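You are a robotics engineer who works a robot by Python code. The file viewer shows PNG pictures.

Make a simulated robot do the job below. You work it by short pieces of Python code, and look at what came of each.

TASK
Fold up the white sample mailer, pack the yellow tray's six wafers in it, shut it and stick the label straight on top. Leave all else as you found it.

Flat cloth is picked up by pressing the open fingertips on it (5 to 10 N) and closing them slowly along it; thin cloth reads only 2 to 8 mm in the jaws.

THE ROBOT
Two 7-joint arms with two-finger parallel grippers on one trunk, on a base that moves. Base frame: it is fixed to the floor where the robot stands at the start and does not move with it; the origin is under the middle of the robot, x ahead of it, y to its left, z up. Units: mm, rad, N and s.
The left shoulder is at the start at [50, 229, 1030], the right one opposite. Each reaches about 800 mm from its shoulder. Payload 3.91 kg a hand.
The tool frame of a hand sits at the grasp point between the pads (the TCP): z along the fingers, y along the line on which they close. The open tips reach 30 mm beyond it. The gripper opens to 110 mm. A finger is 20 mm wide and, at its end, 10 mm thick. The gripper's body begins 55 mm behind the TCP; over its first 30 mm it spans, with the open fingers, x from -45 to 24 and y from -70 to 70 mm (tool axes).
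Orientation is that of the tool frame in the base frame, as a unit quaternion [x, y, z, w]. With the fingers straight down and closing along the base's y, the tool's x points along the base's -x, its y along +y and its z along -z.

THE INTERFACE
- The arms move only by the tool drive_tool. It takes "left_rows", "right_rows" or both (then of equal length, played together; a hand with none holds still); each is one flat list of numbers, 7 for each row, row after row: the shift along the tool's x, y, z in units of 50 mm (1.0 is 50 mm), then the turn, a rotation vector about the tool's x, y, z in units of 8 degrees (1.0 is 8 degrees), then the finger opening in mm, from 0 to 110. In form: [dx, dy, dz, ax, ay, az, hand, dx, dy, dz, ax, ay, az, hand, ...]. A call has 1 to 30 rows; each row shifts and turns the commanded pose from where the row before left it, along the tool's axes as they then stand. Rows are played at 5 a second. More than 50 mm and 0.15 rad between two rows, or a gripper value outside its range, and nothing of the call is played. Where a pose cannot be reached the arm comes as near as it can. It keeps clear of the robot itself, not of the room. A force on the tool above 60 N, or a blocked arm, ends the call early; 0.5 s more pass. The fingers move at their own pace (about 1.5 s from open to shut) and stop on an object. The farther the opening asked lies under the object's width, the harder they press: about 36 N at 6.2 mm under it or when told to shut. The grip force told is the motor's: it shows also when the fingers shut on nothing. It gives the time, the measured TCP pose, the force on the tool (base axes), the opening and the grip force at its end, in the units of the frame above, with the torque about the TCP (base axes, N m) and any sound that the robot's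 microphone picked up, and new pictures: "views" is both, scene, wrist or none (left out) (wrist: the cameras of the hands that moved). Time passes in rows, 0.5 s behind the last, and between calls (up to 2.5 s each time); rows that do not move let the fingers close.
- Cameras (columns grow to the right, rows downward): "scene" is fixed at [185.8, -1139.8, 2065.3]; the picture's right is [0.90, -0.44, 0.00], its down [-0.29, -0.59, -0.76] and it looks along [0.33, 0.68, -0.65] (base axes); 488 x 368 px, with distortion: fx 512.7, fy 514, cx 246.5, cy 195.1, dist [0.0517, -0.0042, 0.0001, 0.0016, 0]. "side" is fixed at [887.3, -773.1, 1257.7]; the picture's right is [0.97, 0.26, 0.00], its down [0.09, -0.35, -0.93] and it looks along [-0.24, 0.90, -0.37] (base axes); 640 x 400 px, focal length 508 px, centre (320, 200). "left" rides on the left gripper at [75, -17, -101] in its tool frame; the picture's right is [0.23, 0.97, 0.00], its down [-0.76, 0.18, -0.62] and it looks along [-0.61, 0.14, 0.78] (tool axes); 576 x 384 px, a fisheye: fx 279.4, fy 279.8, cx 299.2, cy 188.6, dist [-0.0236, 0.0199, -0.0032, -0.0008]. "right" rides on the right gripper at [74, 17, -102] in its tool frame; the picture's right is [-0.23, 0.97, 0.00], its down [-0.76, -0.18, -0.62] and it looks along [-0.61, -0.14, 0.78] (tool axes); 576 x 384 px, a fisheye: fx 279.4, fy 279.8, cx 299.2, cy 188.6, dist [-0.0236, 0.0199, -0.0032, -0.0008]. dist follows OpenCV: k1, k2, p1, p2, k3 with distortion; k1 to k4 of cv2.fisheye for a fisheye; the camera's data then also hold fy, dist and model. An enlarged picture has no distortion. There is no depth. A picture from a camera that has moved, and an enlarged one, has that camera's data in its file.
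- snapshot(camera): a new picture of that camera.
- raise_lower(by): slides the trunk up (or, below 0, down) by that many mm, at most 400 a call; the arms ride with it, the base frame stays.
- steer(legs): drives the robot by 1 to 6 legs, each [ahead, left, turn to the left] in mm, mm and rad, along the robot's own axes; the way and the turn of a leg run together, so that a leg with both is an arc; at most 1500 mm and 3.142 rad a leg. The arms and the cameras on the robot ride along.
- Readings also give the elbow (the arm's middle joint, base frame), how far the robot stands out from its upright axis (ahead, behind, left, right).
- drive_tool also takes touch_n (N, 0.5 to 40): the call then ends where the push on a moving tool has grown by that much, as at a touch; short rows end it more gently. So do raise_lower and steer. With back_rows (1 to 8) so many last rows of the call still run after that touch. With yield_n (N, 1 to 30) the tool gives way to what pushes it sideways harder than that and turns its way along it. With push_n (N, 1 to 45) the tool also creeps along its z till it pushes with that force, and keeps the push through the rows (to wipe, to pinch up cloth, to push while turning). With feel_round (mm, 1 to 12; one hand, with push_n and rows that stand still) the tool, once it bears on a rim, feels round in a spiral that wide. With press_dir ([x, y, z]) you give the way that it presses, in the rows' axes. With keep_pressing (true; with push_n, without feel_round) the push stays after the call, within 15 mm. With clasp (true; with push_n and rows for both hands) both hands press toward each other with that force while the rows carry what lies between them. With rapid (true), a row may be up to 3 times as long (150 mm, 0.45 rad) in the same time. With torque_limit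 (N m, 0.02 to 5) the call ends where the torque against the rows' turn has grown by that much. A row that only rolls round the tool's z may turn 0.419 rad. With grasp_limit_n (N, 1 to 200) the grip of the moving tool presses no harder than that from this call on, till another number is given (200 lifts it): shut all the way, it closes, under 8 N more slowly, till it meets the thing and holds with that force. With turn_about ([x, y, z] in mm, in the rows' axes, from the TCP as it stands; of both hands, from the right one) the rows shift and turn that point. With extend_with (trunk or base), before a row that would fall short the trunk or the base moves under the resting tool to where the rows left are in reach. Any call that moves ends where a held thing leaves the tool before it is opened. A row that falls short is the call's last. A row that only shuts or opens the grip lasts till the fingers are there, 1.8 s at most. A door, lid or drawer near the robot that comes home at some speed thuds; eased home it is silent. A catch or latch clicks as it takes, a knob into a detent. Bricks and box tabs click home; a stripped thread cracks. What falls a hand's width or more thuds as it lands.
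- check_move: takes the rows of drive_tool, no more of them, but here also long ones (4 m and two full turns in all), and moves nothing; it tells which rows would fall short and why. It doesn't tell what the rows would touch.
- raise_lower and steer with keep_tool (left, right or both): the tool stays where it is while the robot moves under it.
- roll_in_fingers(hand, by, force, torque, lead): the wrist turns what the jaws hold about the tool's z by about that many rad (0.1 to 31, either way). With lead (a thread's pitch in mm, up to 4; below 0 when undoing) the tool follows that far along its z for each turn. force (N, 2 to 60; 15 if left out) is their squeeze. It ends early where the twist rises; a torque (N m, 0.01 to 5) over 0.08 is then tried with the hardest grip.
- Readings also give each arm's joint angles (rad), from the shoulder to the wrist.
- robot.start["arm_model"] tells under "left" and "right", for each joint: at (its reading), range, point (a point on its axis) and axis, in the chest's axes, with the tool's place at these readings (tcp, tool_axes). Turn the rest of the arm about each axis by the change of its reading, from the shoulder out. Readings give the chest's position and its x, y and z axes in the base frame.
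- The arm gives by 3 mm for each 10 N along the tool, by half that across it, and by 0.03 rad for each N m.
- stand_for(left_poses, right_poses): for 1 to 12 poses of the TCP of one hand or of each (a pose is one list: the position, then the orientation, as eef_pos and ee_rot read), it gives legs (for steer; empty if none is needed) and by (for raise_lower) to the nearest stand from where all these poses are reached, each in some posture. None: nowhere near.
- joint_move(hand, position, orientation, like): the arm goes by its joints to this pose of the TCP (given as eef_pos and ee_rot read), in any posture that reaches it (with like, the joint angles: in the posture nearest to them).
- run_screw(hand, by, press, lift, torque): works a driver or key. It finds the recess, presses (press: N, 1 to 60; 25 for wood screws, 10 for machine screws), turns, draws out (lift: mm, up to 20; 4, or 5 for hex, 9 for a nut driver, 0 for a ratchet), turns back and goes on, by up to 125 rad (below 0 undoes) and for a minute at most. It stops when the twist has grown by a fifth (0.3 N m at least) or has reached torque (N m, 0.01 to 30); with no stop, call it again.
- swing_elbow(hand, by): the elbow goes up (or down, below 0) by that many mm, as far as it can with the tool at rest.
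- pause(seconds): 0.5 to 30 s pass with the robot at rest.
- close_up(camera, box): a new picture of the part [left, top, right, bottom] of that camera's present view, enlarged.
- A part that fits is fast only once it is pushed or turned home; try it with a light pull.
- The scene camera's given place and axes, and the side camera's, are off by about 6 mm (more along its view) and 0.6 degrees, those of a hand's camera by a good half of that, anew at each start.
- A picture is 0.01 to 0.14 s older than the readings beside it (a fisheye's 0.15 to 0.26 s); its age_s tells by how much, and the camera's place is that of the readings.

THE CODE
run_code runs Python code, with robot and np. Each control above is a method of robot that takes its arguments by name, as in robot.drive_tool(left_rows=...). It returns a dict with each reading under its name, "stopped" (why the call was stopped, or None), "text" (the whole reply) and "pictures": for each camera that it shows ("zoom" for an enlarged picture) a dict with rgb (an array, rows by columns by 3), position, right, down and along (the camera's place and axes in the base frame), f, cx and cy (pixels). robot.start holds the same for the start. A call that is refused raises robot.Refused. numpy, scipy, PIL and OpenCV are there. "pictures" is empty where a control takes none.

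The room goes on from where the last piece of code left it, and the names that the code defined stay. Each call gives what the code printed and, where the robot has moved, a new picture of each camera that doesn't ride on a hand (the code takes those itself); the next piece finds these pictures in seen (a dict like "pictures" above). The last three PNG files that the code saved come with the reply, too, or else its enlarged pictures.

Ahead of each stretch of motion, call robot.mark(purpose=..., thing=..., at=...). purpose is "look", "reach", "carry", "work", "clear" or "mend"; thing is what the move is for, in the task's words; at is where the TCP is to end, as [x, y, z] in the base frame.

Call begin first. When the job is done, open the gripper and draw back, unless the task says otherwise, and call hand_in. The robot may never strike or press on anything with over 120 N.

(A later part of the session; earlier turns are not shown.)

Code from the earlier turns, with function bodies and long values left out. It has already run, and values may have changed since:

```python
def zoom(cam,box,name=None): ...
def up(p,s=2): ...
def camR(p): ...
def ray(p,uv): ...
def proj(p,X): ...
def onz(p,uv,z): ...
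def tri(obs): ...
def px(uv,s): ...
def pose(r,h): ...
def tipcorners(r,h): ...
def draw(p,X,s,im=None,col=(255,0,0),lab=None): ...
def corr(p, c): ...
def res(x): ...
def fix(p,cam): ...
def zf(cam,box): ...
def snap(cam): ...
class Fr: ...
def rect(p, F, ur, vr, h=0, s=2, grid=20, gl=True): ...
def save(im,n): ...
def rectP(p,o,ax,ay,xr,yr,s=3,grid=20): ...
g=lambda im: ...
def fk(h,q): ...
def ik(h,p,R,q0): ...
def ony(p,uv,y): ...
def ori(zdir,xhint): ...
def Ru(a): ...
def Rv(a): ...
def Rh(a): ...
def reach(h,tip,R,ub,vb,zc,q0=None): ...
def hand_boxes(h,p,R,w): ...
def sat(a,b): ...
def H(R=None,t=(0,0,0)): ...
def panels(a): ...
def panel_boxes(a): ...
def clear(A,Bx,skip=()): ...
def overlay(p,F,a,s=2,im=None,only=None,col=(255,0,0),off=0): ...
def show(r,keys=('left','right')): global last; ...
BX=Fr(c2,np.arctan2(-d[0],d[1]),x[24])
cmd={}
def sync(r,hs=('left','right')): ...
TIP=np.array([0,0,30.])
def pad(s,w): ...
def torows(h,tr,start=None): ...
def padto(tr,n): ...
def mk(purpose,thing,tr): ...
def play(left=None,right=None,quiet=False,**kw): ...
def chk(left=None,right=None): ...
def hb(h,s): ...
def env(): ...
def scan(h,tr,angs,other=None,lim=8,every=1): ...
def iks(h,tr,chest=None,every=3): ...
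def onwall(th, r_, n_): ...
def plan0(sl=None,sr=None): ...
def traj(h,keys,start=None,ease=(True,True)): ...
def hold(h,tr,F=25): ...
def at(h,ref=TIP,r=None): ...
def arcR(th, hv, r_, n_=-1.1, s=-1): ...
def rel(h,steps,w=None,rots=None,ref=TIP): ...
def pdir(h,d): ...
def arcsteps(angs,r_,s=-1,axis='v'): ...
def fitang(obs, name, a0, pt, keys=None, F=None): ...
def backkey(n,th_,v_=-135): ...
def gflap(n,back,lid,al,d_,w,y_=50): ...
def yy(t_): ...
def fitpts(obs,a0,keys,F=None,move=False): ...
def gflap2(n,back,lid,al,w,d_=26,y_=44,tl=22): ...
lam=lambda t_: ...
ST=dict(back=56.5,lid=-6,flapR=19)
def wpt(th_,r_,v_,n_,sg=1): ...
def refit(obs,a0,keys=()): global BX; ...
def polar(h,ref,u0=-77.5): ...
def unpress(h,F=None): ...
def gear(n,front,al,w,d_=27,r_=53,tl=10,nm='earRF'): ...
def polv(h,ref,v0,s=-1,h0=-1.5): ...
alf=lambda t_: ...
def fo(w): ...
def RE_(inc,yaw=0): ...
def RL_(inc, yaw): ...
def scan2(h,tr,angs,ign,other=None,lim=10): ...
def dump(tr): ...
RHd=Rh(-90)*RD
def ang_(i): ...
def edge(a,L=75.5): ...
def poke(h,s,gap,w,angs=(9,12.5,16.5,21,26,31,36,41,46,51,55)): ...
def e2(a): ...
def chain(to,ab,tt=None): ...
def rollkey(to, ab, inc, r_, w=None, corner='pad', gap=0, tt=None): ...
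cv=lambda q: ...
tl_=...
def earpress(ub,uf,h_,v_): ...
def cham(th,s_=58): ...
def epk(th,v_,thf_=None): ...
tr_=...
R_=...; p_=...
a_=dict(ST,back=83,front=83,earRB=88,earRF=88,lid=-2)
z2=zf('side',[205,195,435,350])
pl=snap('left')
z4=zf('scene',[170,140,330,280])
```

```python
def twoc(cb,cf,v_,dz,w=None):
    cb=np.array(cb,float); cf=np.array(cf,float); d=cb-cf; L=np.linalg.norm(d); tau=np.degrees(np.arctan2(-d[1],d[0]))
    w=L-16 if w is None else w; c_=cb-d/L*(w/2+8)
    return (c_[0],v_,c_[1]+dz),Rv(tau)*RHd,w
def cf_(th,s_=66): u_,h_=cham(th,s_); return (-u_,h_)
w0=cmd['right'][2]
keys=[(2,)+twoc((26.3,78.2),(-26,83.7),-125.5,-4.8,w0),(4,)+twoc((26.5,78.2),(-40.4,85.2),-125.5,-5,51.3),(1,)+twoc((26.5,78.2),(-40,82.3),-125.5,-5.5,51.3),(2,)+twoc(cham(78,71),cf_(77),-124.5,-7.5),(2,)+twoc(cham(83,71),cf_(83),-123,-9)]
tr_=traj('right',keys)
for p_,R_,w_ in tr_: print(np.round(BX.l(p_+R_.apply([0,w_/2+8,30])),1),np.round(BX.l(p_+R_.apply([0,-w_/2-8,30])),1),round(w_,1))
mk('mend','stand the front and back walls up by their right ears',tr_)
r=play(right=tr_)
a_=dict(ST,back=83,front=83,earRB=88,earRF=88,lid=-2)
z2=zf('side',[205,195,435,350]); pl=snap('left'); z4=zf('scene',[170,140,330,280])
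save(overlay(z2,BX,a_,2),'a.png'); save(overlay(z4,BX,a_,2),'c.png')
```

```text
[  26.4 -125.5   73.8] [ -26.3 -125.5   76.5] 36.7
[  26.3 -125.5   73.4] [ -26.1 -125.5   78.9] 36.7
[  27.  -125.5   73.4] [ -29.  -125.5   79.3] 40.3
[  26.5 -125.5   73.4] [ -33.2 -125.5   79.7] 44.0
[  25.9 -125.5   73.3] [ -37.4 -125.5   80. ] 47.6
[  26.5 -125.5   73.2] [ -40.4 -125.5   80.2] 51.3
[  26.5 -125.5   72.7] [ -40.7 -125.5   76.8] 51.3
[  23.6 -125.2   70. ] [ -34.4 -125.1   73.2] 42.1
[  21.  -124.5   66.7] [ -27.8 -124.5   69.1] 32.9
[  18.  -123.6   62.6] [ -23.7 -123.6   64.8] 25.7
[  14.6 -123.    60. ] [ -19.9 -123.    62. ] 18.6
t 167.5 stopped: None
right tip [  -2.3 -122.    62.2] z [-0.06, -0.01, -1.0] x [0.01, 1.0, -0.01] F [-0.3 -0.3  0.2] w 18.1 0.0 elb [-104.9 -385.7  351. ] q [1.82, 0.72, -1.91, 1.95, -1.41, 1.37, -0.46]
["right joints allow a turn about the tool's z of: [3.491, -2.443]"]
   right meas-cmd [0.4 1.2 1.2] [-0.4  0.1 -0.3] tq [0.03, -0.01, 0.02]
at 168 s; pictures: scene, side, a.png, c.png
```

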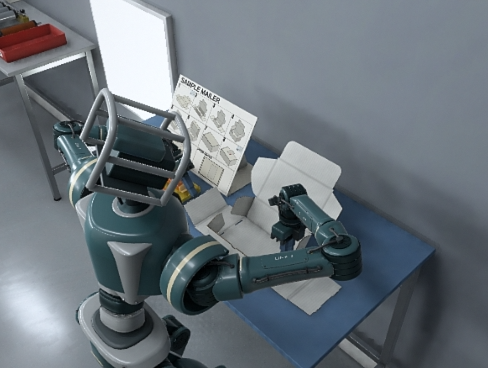

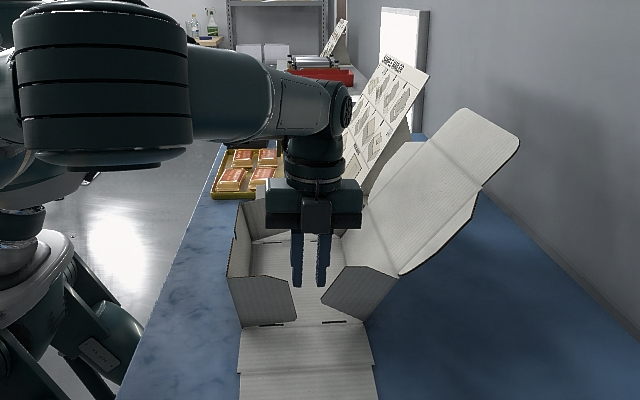

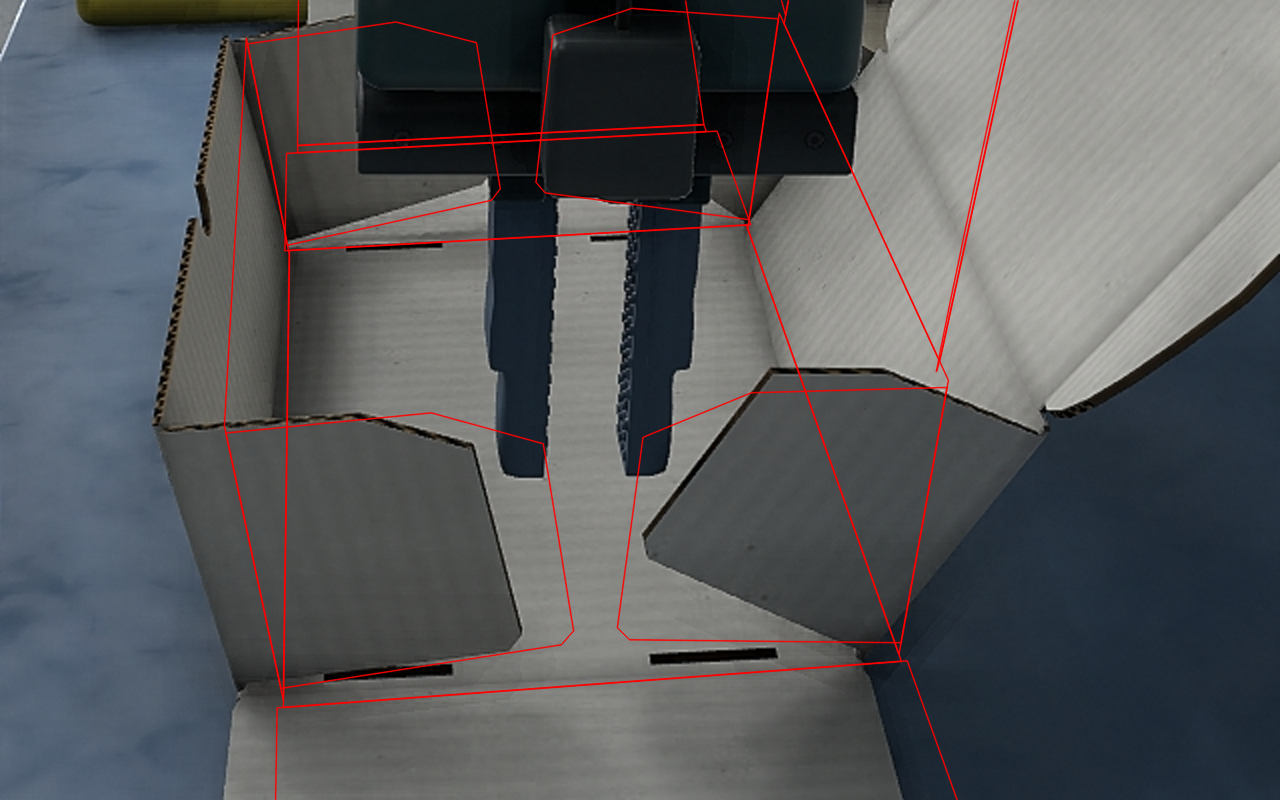

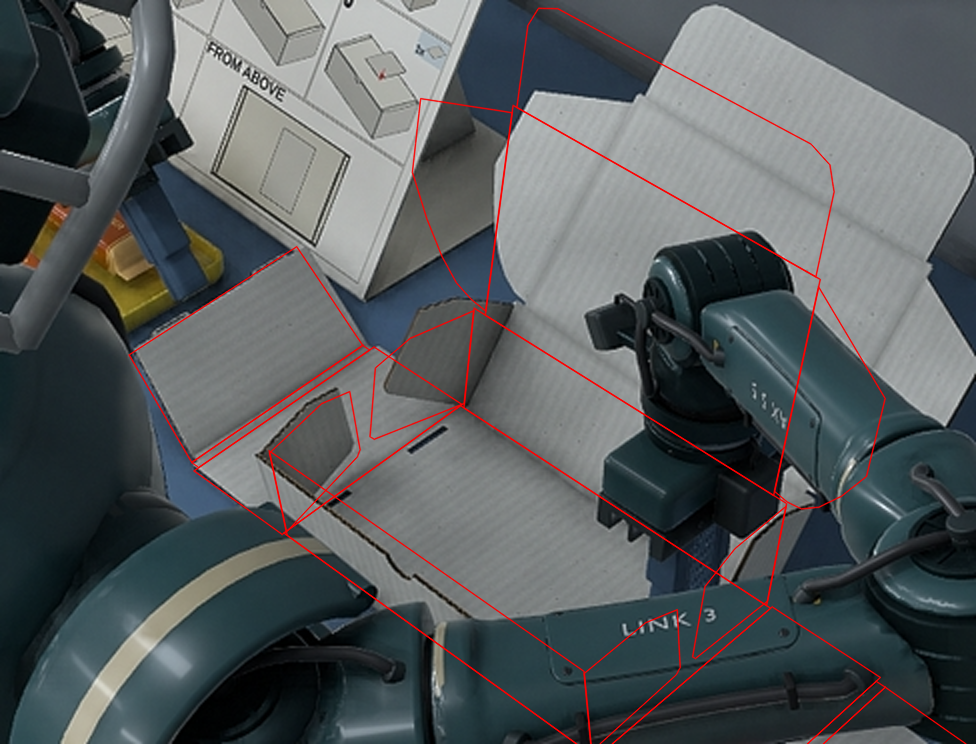

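```python
sy=np.sign(panels({})['earRF'][1][3][1])
z5=zf('scene',[185,185,285,260]); save(up(z5,2),'a.png'); save(up(z2,2),'b.png'); save(overlay(pl,BX,dict(ST,front=80,back=58),2),'c.png')
```

```text
at 168 s; pictures: a.png, b.png, c.png
```

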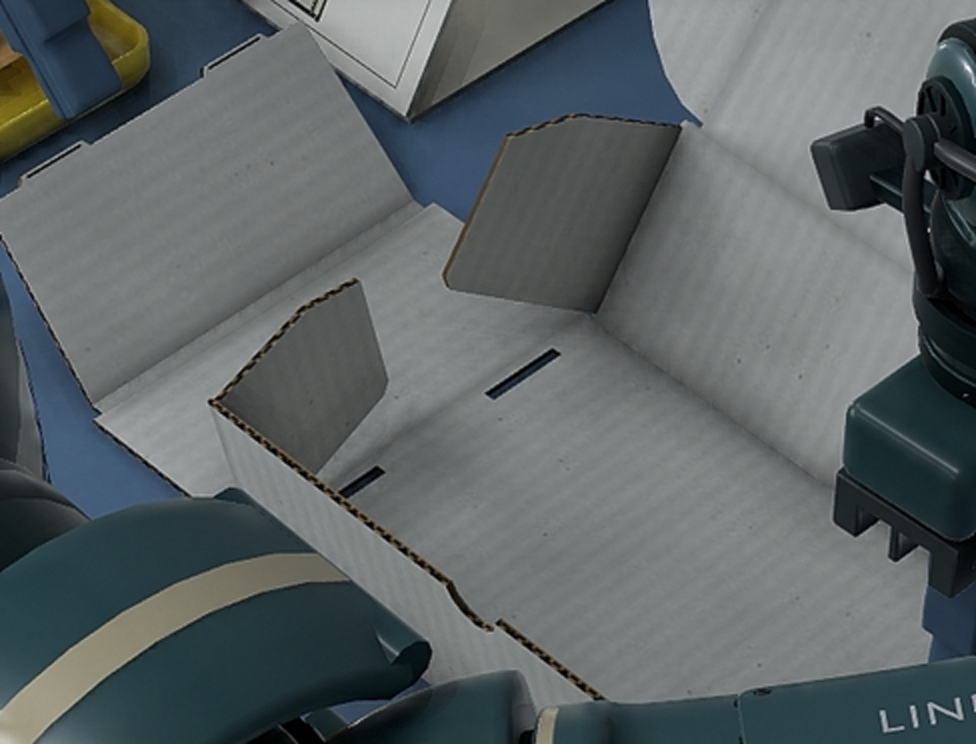

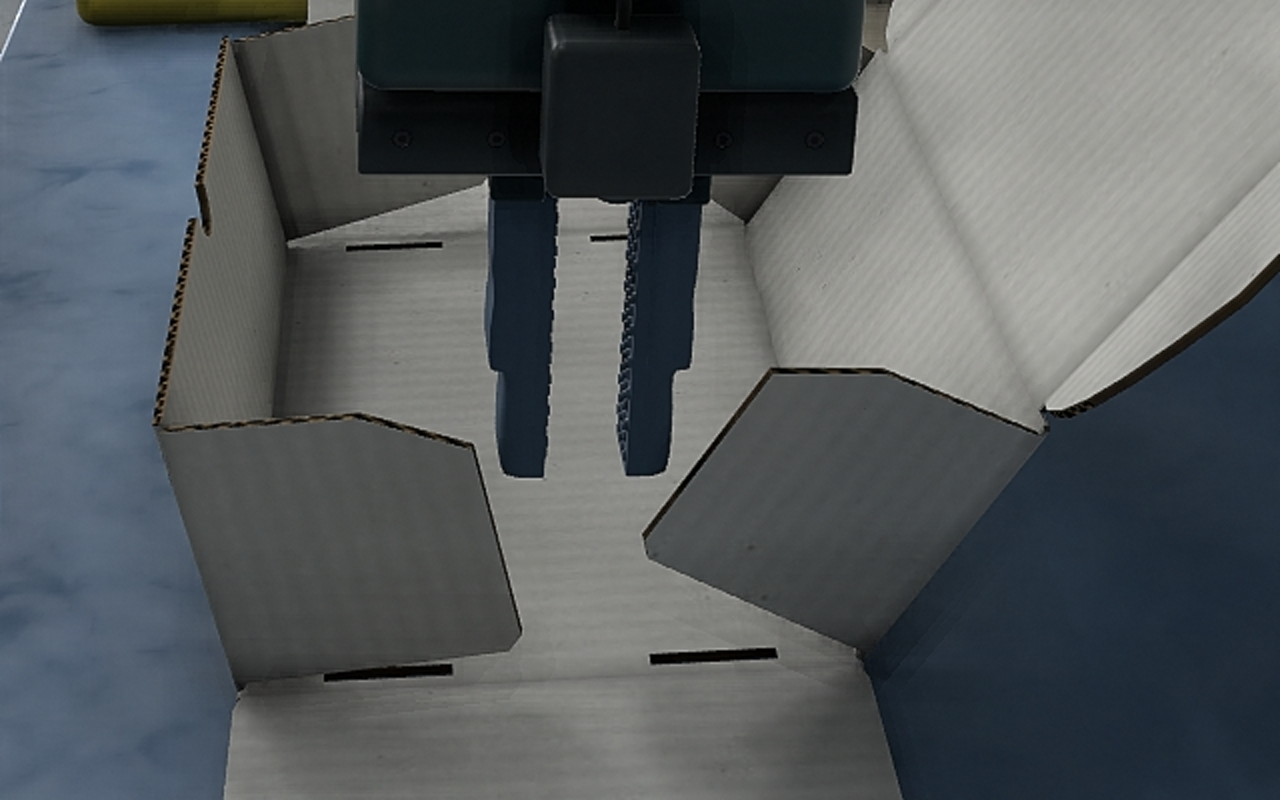

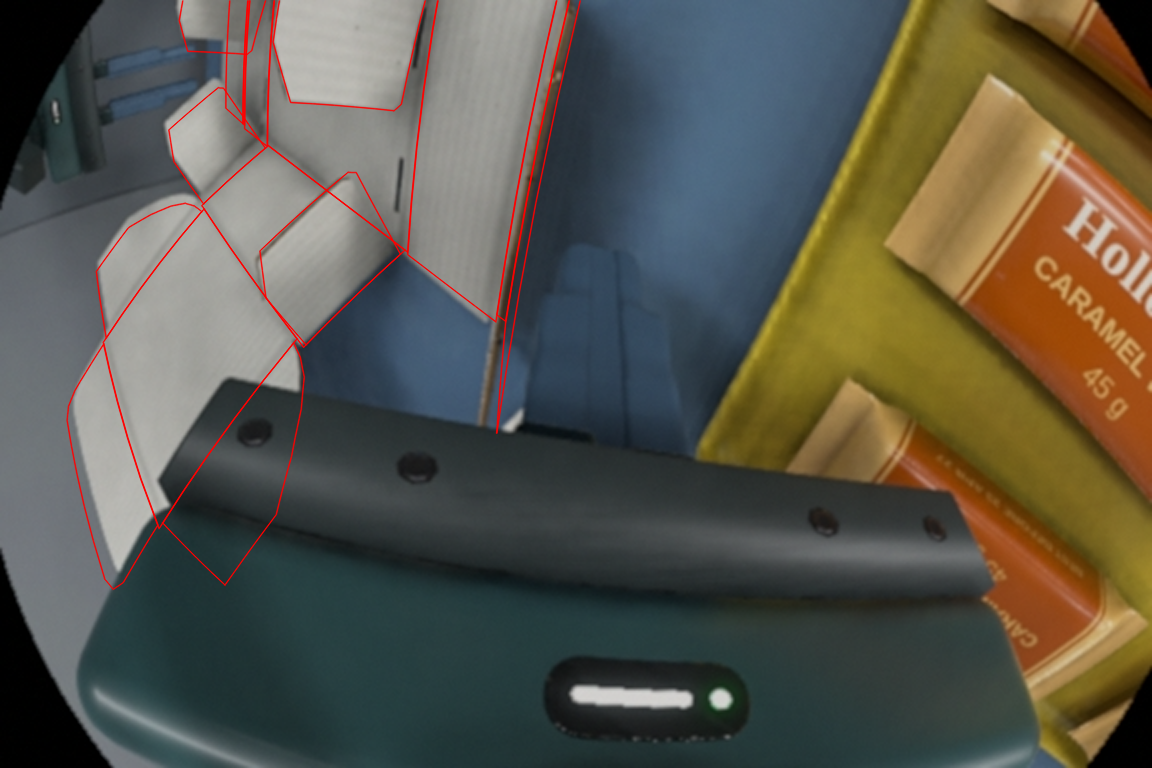

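```python
old=[(367,679),(496,670),(692,656),(818,647),(352,251),(448,246),(597,237)]
SL=[BX.l(onz(z2,px(q,2),BX.o[2])[0]) for q in old]; print(np.round(SL,1))
new=[(324,678),(453,669),(650,659),(777,653),(346,248),(442,244),(590,238)]
obs=[(z2,2,q,'base',(s_[0],s_[1],1.5)) for q,s_ in zip(new,SL)]
obs+=[(z2,2,(473,446),'earRF',(73.5,61*sy,0)),(z2,2,(358,415),'earRF',(48.5,74*sy,0)),(z2,2,(521,631),'earRF',(73.5,7*sy,0)),(z2,2,(772,371),'earRB',(73.5,-61*sy,0)),(z2,2,(886,371),'earRB',(48.5,-74*sy,0)),(z2,2,(644,537),'earRB',(73.5,-7*sy,0))]
obs+=[(z5,2,(356,281),'earLF',(73.5,-61*sy,0)),(z5,2,(508,137),'earLB',(73.5,61*sy,0)),(z5,2,(445,275),'earLB',(73.5,7*sy,0)),(z5,2,(300,23),'inL',(75.5,-72,0))]
ST.update(refit(obs,dict(ST,front=80,back=58),['front','back','earRF','earRB','earLF','earLB','inL']))
save(overlay(z2,BX,ST,2),'b.png'); save(overlay(z5,BX,ST,2),'a.png')
print(at('right'),at('left'))
for nm in('earRF','earRB'):
    M=panels(ST)[nm][0]; s_=np.sign(panels({})[nm][1][3][1]); print(nm,(M@[48.5,74*s_,0,1])[:3],(M@[54,71.1*s_,0,1])[:3],(M@[73.5,61*s_,0,1])[:3])
```

```text
[[ -56.6 -119.7    0. ]
 [ -24.4 -119.9    0. ]
 [  25.1 -120.     0. ]
 [  57.4 -120.2    0. ]
 [ -56.4  120.1    0. ]
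 [ -24.4  119.8    0. ]
 [  25.8  120.3    0. ]]
{'front': 78.9, 'back': 54.9, 'earRF': 82.3, 'earRB': 80.7, 'earLF': 80.9, 'earLB': 79.1, 'inL': 45.5, 'du': -6.4, 'dv': 0.3, 'dyaw': -2.1} [-0.2 -0.9 -0.1  0.5 -0.1  0.6  0.   0.5 -0.1  0.1 -0.1  0.4  0.6  0.1 -0.  -0.4 -0.2 -0.7  0.2  0.8  0.7 -0.4  0.4 -0.5 -0.8  0.5  0.2 -0.5  0.1 -0.4 -0.8
  1.1 -0.3 -0.7]
BX in T [ 1.5 -2.8  0.6] 1.36
[   8.6 -122.1   62.2] [ -4.5 289.2  44.7]
earRF [ -44.5 -130.    80.3] [ -38.6 -130.7   78.5] [ -17.7 -133.3   72.3]
earRB [  80.8 -131.3   86.6] [  74.7 -132.2   87.3] [  53.2 -135.4   90.1]
at 168 s; pictures: b.png, a.png
```

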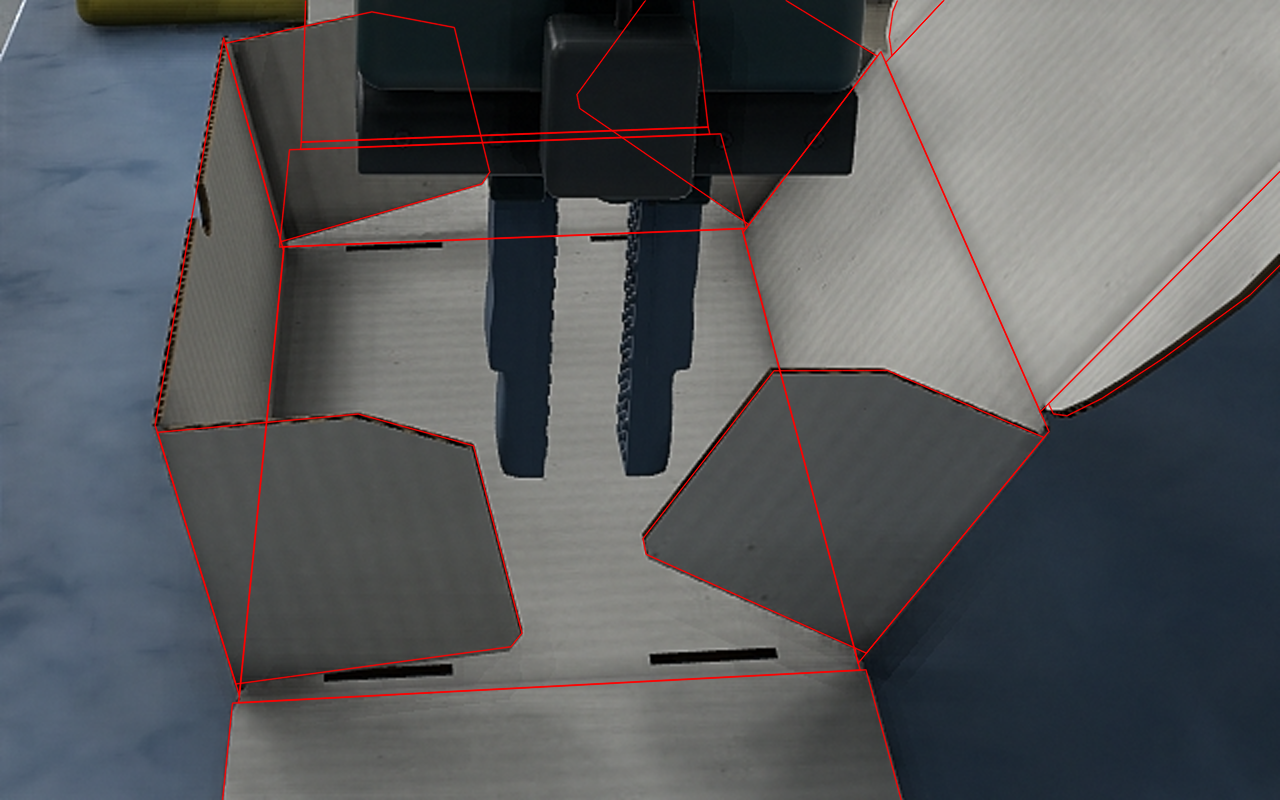

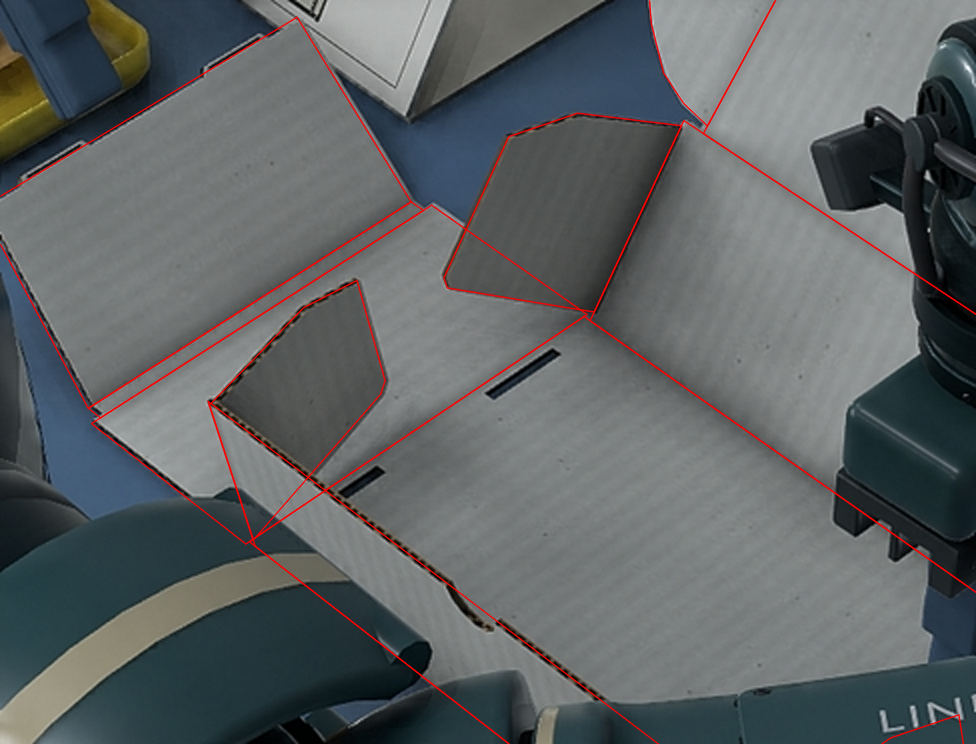

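```python
def pads2(ub,uf,h_,v_): return ((ub+uf)/2,v_,h_),RHd,ub-uf
sync(last,['right']); cmd['right']=(cmd['right'][0],cmd['right'][1],18.6)
tr_=traj('right',[(2,(10,-124,92),Rv(2)*RHd,24),(4,(18,-131,100),RHd,80),(3,)+pads2(74,-35,91,-132.5)])
mk('mend','right ears of the mailer',tr_)
r=play(right=tr_)
z2=zf('side',[205,195,435,350]); save(overlay(z2,BX,ST,2),'a.png'); print(at('right',pad(1,109)),at('right',pad(-1,109)))
pr=snap('right'); save(overlay(pr,BX,ST,2),'b.png')
```

```text
t 169.7 stopped: None
right tip [  19.9 -133.7   91.5] z [-0.0, 0.0, -1.0] x [-0.01, 1.0, 0.0] F [-0.6  0.1  0. ] w 108.9 0.1 elb [-115.  -399.5  357.2] q [1.86, 0.77, -1.87, 1.96, -1.41, 1.4, -0.46]
["right joints allow a turn about the tool's z of: [3.491, -2.443]"]
   right meas-cmd [ 0.4 -1.2  0.5] [0.1 0.1 0.4] tq [0.0, 0.0, -0.01]
[  74.4 -133.3   91.4] [ -34.6 -134.1   91.6]
at 170 s; pictures: scene, side, a.png, b.png
```

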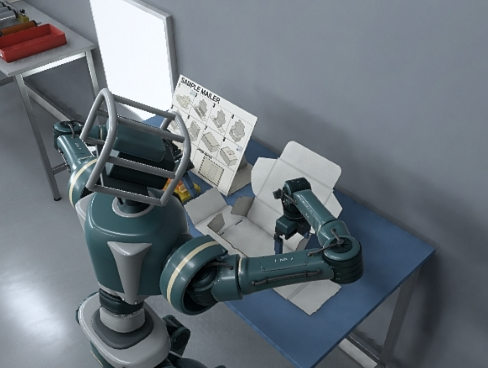

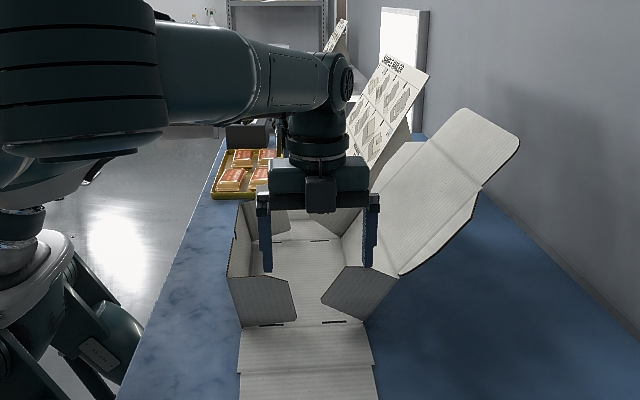

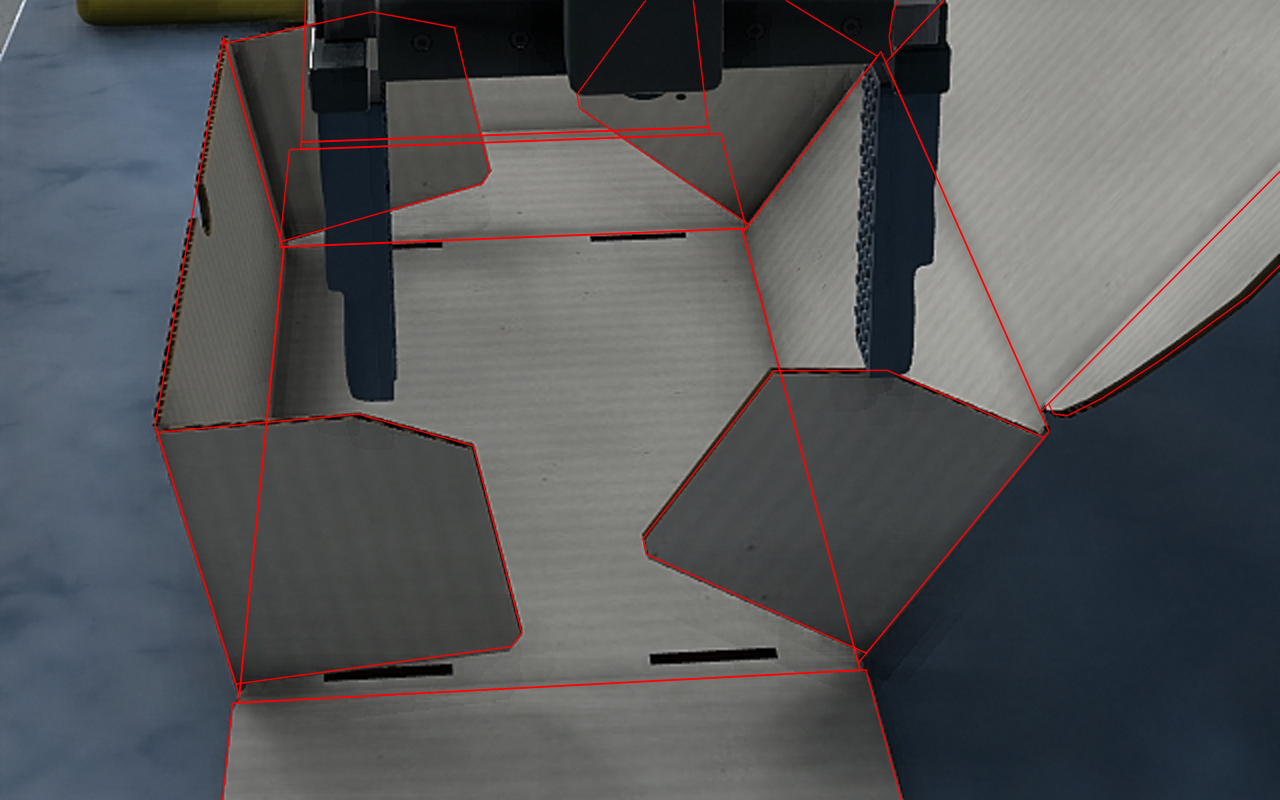

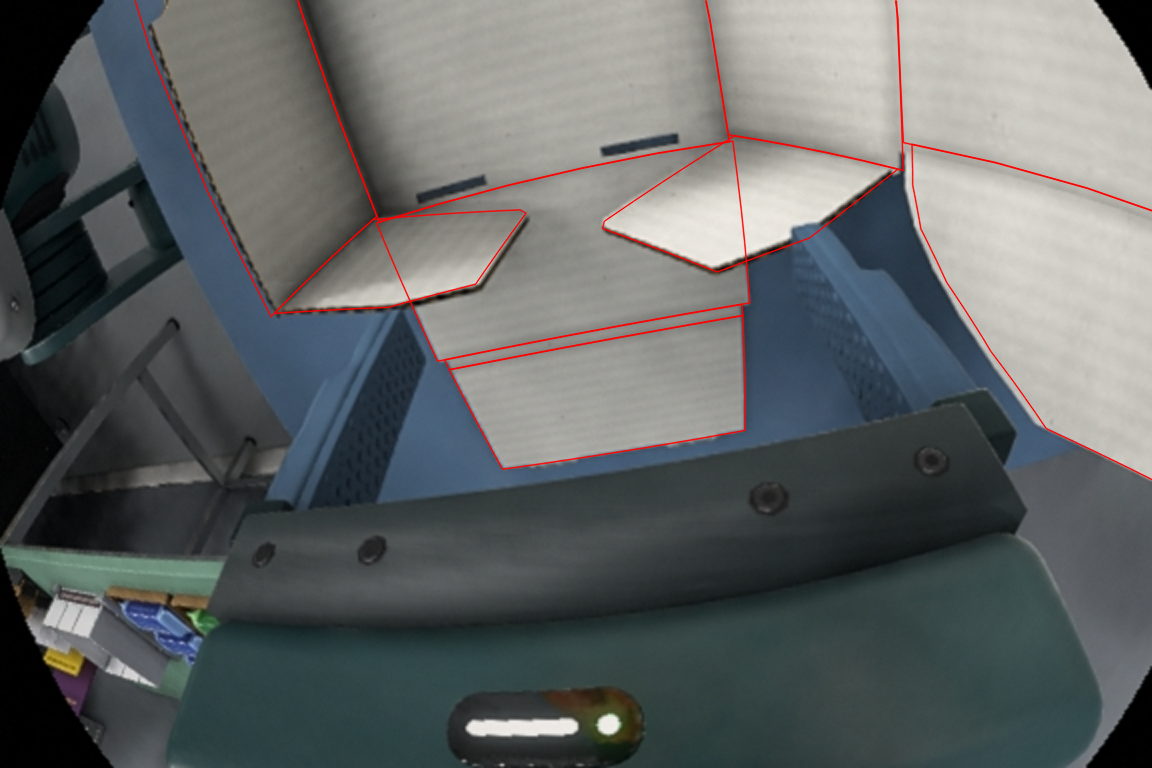

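```python
tr_=traj('right',[(2,)+pads2(74,-35,80,-130.8),(2,)+pads2(63,-39,79.3,-130.8),(2,)+pads2(50.2,-39,77,-130.8),(2,)+pads2(38.5,-38.8,72.5,-130.8),(3,)+pads2(32.9,-32.9,68.6,-123)])
mk('work','stand the front and back walls up by their right ears',tr_)
r=play(right=tr_)
a_=dict(ST,back=83,front=83,earRB=88,earRF=88,lid=-2)
z2=zf('side',[205,195,435,350]); z4=zf('scene',[170,140,330,280])
save(overlay(z2,BX,a_,2),'a.png'); save(overlay(z4,BX,a_,2),'c.png')
```

```text
t 172.4 stopped: None
right tip [   2.2 -123.8   77.3] z [0.0, 0.01, -1.0] x [-0.0, 1.0, 0.01] F [ 1.2 -1.6 17.6] w 64.2 0.1 elb [-114.7 -399.8  350.9] q [1.84, 0.78, -1.88, 2.03, -1.45, 1.37, -0.38]
["right joints allow a turn about the tool's z of: [3.316, -2.618]"]
   right meas-cmd [ 2.2 -1.1  8.7] [ 0.6 -0.1  0.2] tq [-0.05, 0.08, 0.0]
at 172 s; pictures: scene, side, a.png, c.png
```

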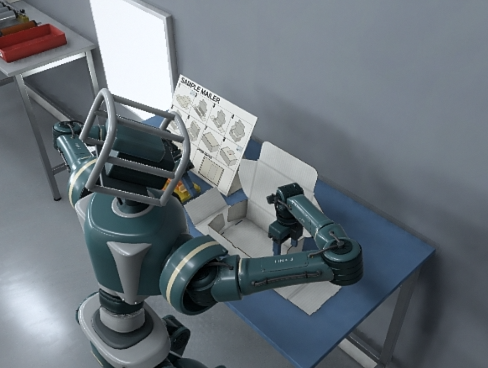

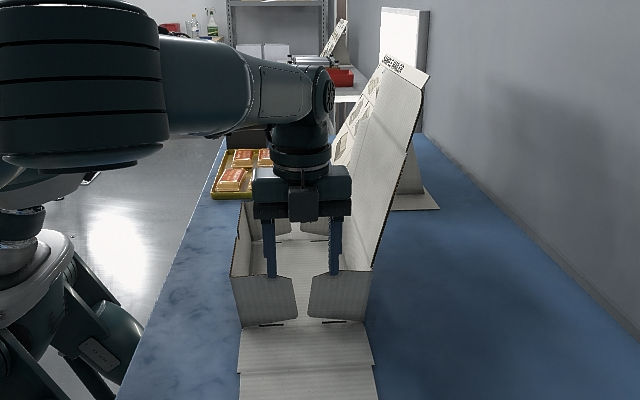

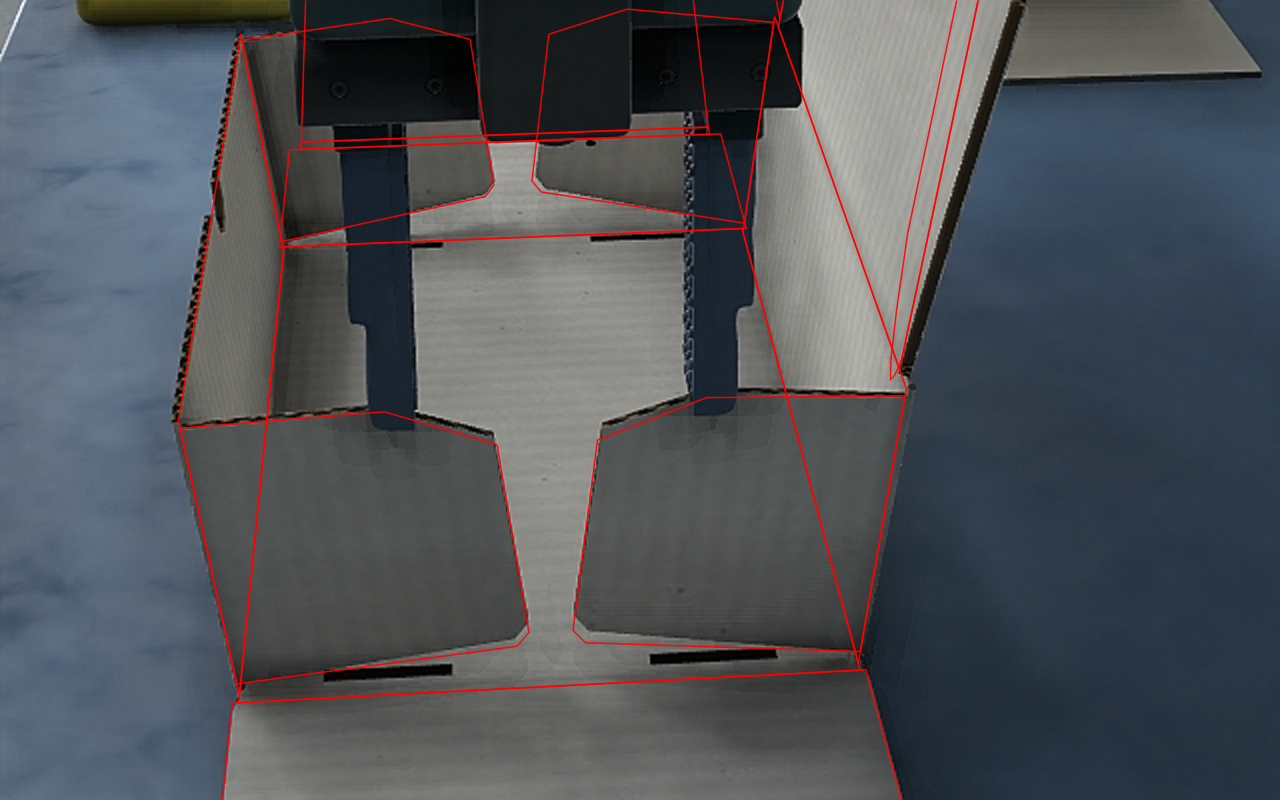

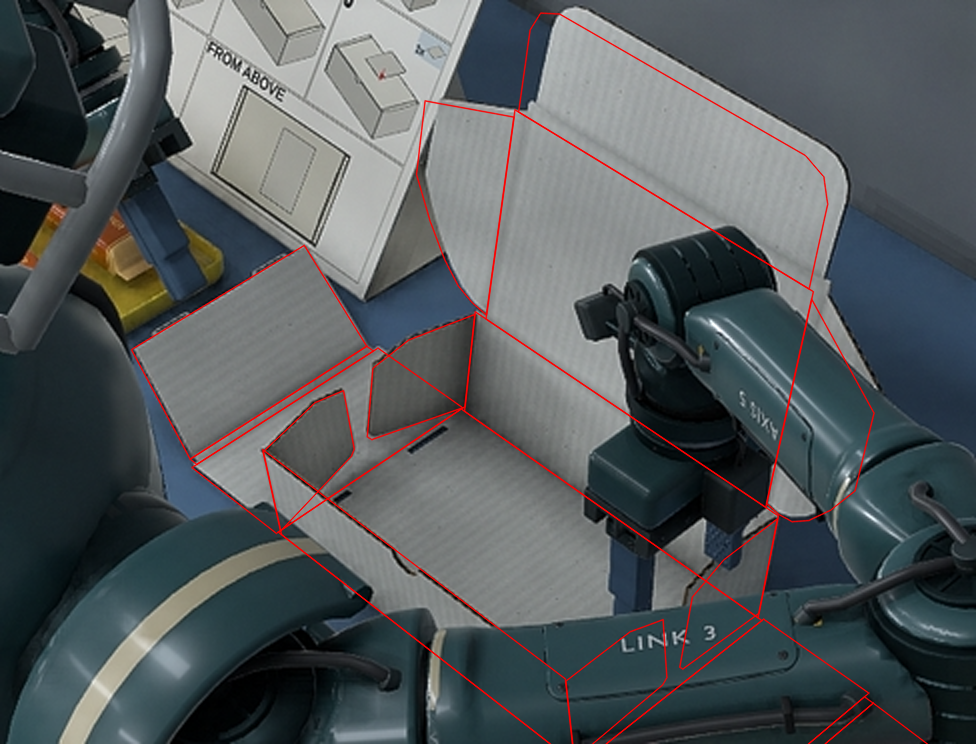

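```python
ST.update(back=82.5,front=82.5,earRB=90,earRF=90,lid=-4)
def RK2keys(RK,s=1,u_=0,Rf=None):
    out=[]
    for n,to,ab,inc,r_,w,cn in RK:
        c_,w_,inf=rollkey(to,ab,inc,r_,w,cn); print(to,ab,inc,np.round(c_,1),round(w_,1),{k:float(v) for k,v in inf.items()})
        out.append((n,(u_,s*c_[0],c_[1]),Rf(inc),w_))
    return out
RK1=[(3,0,47,49,49,0,'back'),(2,14,72,44,49,0,'back'),(2,32,100,38,49,28,'back'),(2,49,125,34,52,56,'back'),(2,64,150,38,46,56,'pad')]
RK2=[(2,75,168,47,46,56,'pad'),(2,83,188,59,47,56,'pad'),(2,88,210,72,48,None,'pad'),(2,89.5,232,85,52,None,'pad'),(2,90,250,90,56,None,'pad')]
k1=RK2keys(RK1,Rf=lambda i:RL_(i,0)); k2=RK2keys(RK2,Rf=lambda i:RL_(i,0))
tl_=traj('left',k1+k2); iks('left',tl_,every=2); chk(left=tl_)
```

```text
0 47 49 [254.6  26.8] 0 {'rho': 128.1, 'gap': -29.8, 'wq': 45.4}
14 72 44 [233.3  58.7] 0 {'rho': 118.2, 'gap': -34.1, 'wq': 39.3}
32 100 38 [206.4  74.7] 28 {'rho': 109.6, 'gap': -9.8, 'wq': 37.9}
49 125 34 [174.   76.4] 56 {'rho': 82.7, 'gap': 10.3, 'wq': 45.4}
64 150 38 [139.8  78.7] 56 {'rho': 65.6, 'gap': 0.4, 'wq': 55.5}
75 168 47 [121.3  73.5] 56 {'rho': 58.0, 'gap': -1.2, 'wq': 57.3}
83 188 59 [110.2  63.6] 56 {'rho': 51.2, 'gap': -0.0, 'wq': 56.1}
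88 210 72 [105.9  52. ] 49.8 {'rho': 45.9, 'gap': 0.0, 'wq': 49.8}
89.5 232 85 [108.3  39.2] 40.3 {'rho': 38.9, 'gap': 0.0, 'wq': 40.3}
90 250 90 [113.8  27.5] 28.4 {'rho': 29.0, 'gap': 0.0, 'wq': 28.4}
0 [1.14, 1.4, -1.38, 1.96, -1.07, 1.03, -2.76] 0.0 elbow [-272.3  564.   267.9]
2 [1.13, 1.32, -1.4, 1.96, -1.11, 0.99, -2.73] 0.0 elbow [-253.2  557.8  257.3]
4 [1.15, 1.32, -1.37, 1.99, -1.02, 0.98, -2.73] 0.0 elbow [-251.9  557.7  259.5]
6 [1.13, 1.3, -1.35, 2.0, -0.94, 0.92, -2.75] 0.0 elbow [-245.6  555.1  254.9]
8 [1.1, 1.24, -1.35, 2.02, -0.92, 0.84, -2.74] 0.0 elbow [-231.4  548.5  244.8]
10 [1.19, 1.14, -1.4, 2.06, -1.1, 0.82, -2.51] 0.0 elbow [-203.   535.6  243.2]
12 [1.29, 1.04, -1.46, 2.09, -1.32, 0.89, -2.23] 0.0 elbow [-171.5  518.4  249.7]
14 [1.4, 0.9, -1.52, 2.08, -1.49, 1.05, -1.99] 0.0 elbow [-134.3  491.4  261. ]
16 [1.49, 0.74, -1.59, 2.04, -1.58, 1.23, -1.82] 0.0 elbow [-98.9 455.6 275.3]
18 [1.55, 0.58, -1.67, 1.98, -1.62, 1.39, -1.72] 0.0 elbow [-71.3 415.7 287.6]
20 [1.55, 0.53, -1.71, 1.95, -1.64, 1.44, -1.69] 0.0 elbow [-64.1 402.3 287.9]
20 [1.55, 0.53, -1.71, 1.95, -1.64, 1.44, -1.69] 0.0 elbow [-64.1 402.3 287.9]
every row is in reach
at 172 s; pictures: scene, side
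```

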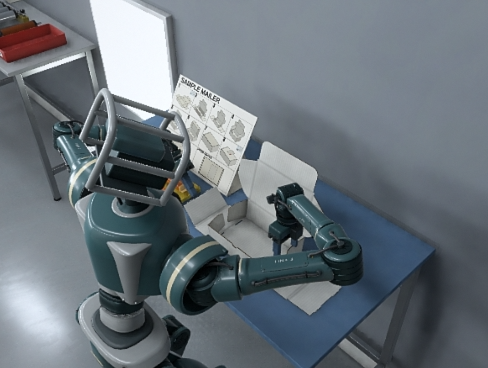

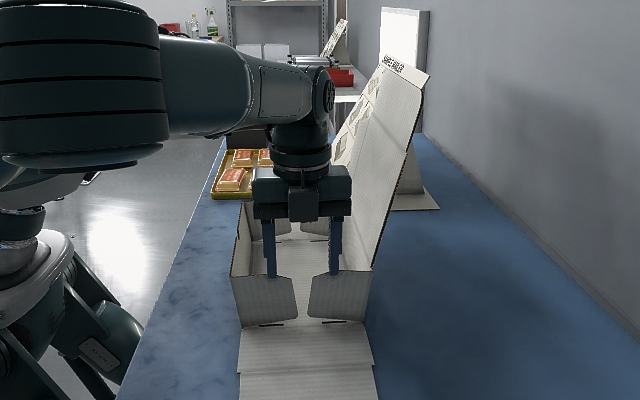

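```python
tl_=traj('left',k1)
mk('work','roll the left end of the mailer up',tl_)
r=play(left=tl_); print(BX.R.inv().apply(r['right_contact_force']),at('right'))
a_=dict(ST,outL=64,topL=24,inL=62)
z4=zf('scene',[180,165,290,255]); pl=snap('left'); z2=zf('side',[205,165,375,280])
save(overlay(z2,BX,a_,2,only=('outL','topL','inL','base')),'a.png'); save(overlay(pl,BX,a_,2),'b.png'); save(overlay(z4,BX,a_,2),'c.png')
```

```text
t 175.2 stopped: None
left tip [ -0.1 139.9  81.6] z [-0.01, -0.8, -0.6] x [-1.0, 0.0, 0.01] F [0.  1.3 0.3] w 55.6 0.1 elb [-202.6  539.4  248.1] q [1.24, 1.15, -1.46, 2.06, -1.04, 0.79, -2.55]
["left joints allow a turn about the tool's z of: [0.524, -6.283]"]
   left meas-cmd [0.2 0.6 2.4] [-1.3  0.6 -0.1] tq [0.04, -0.04, 0.03]
[ 1.4  1.2 17. ] [   2.6 -123.2   77.8]
at 175 s; pictures: scene, side, a.png, b.png, c.png
```

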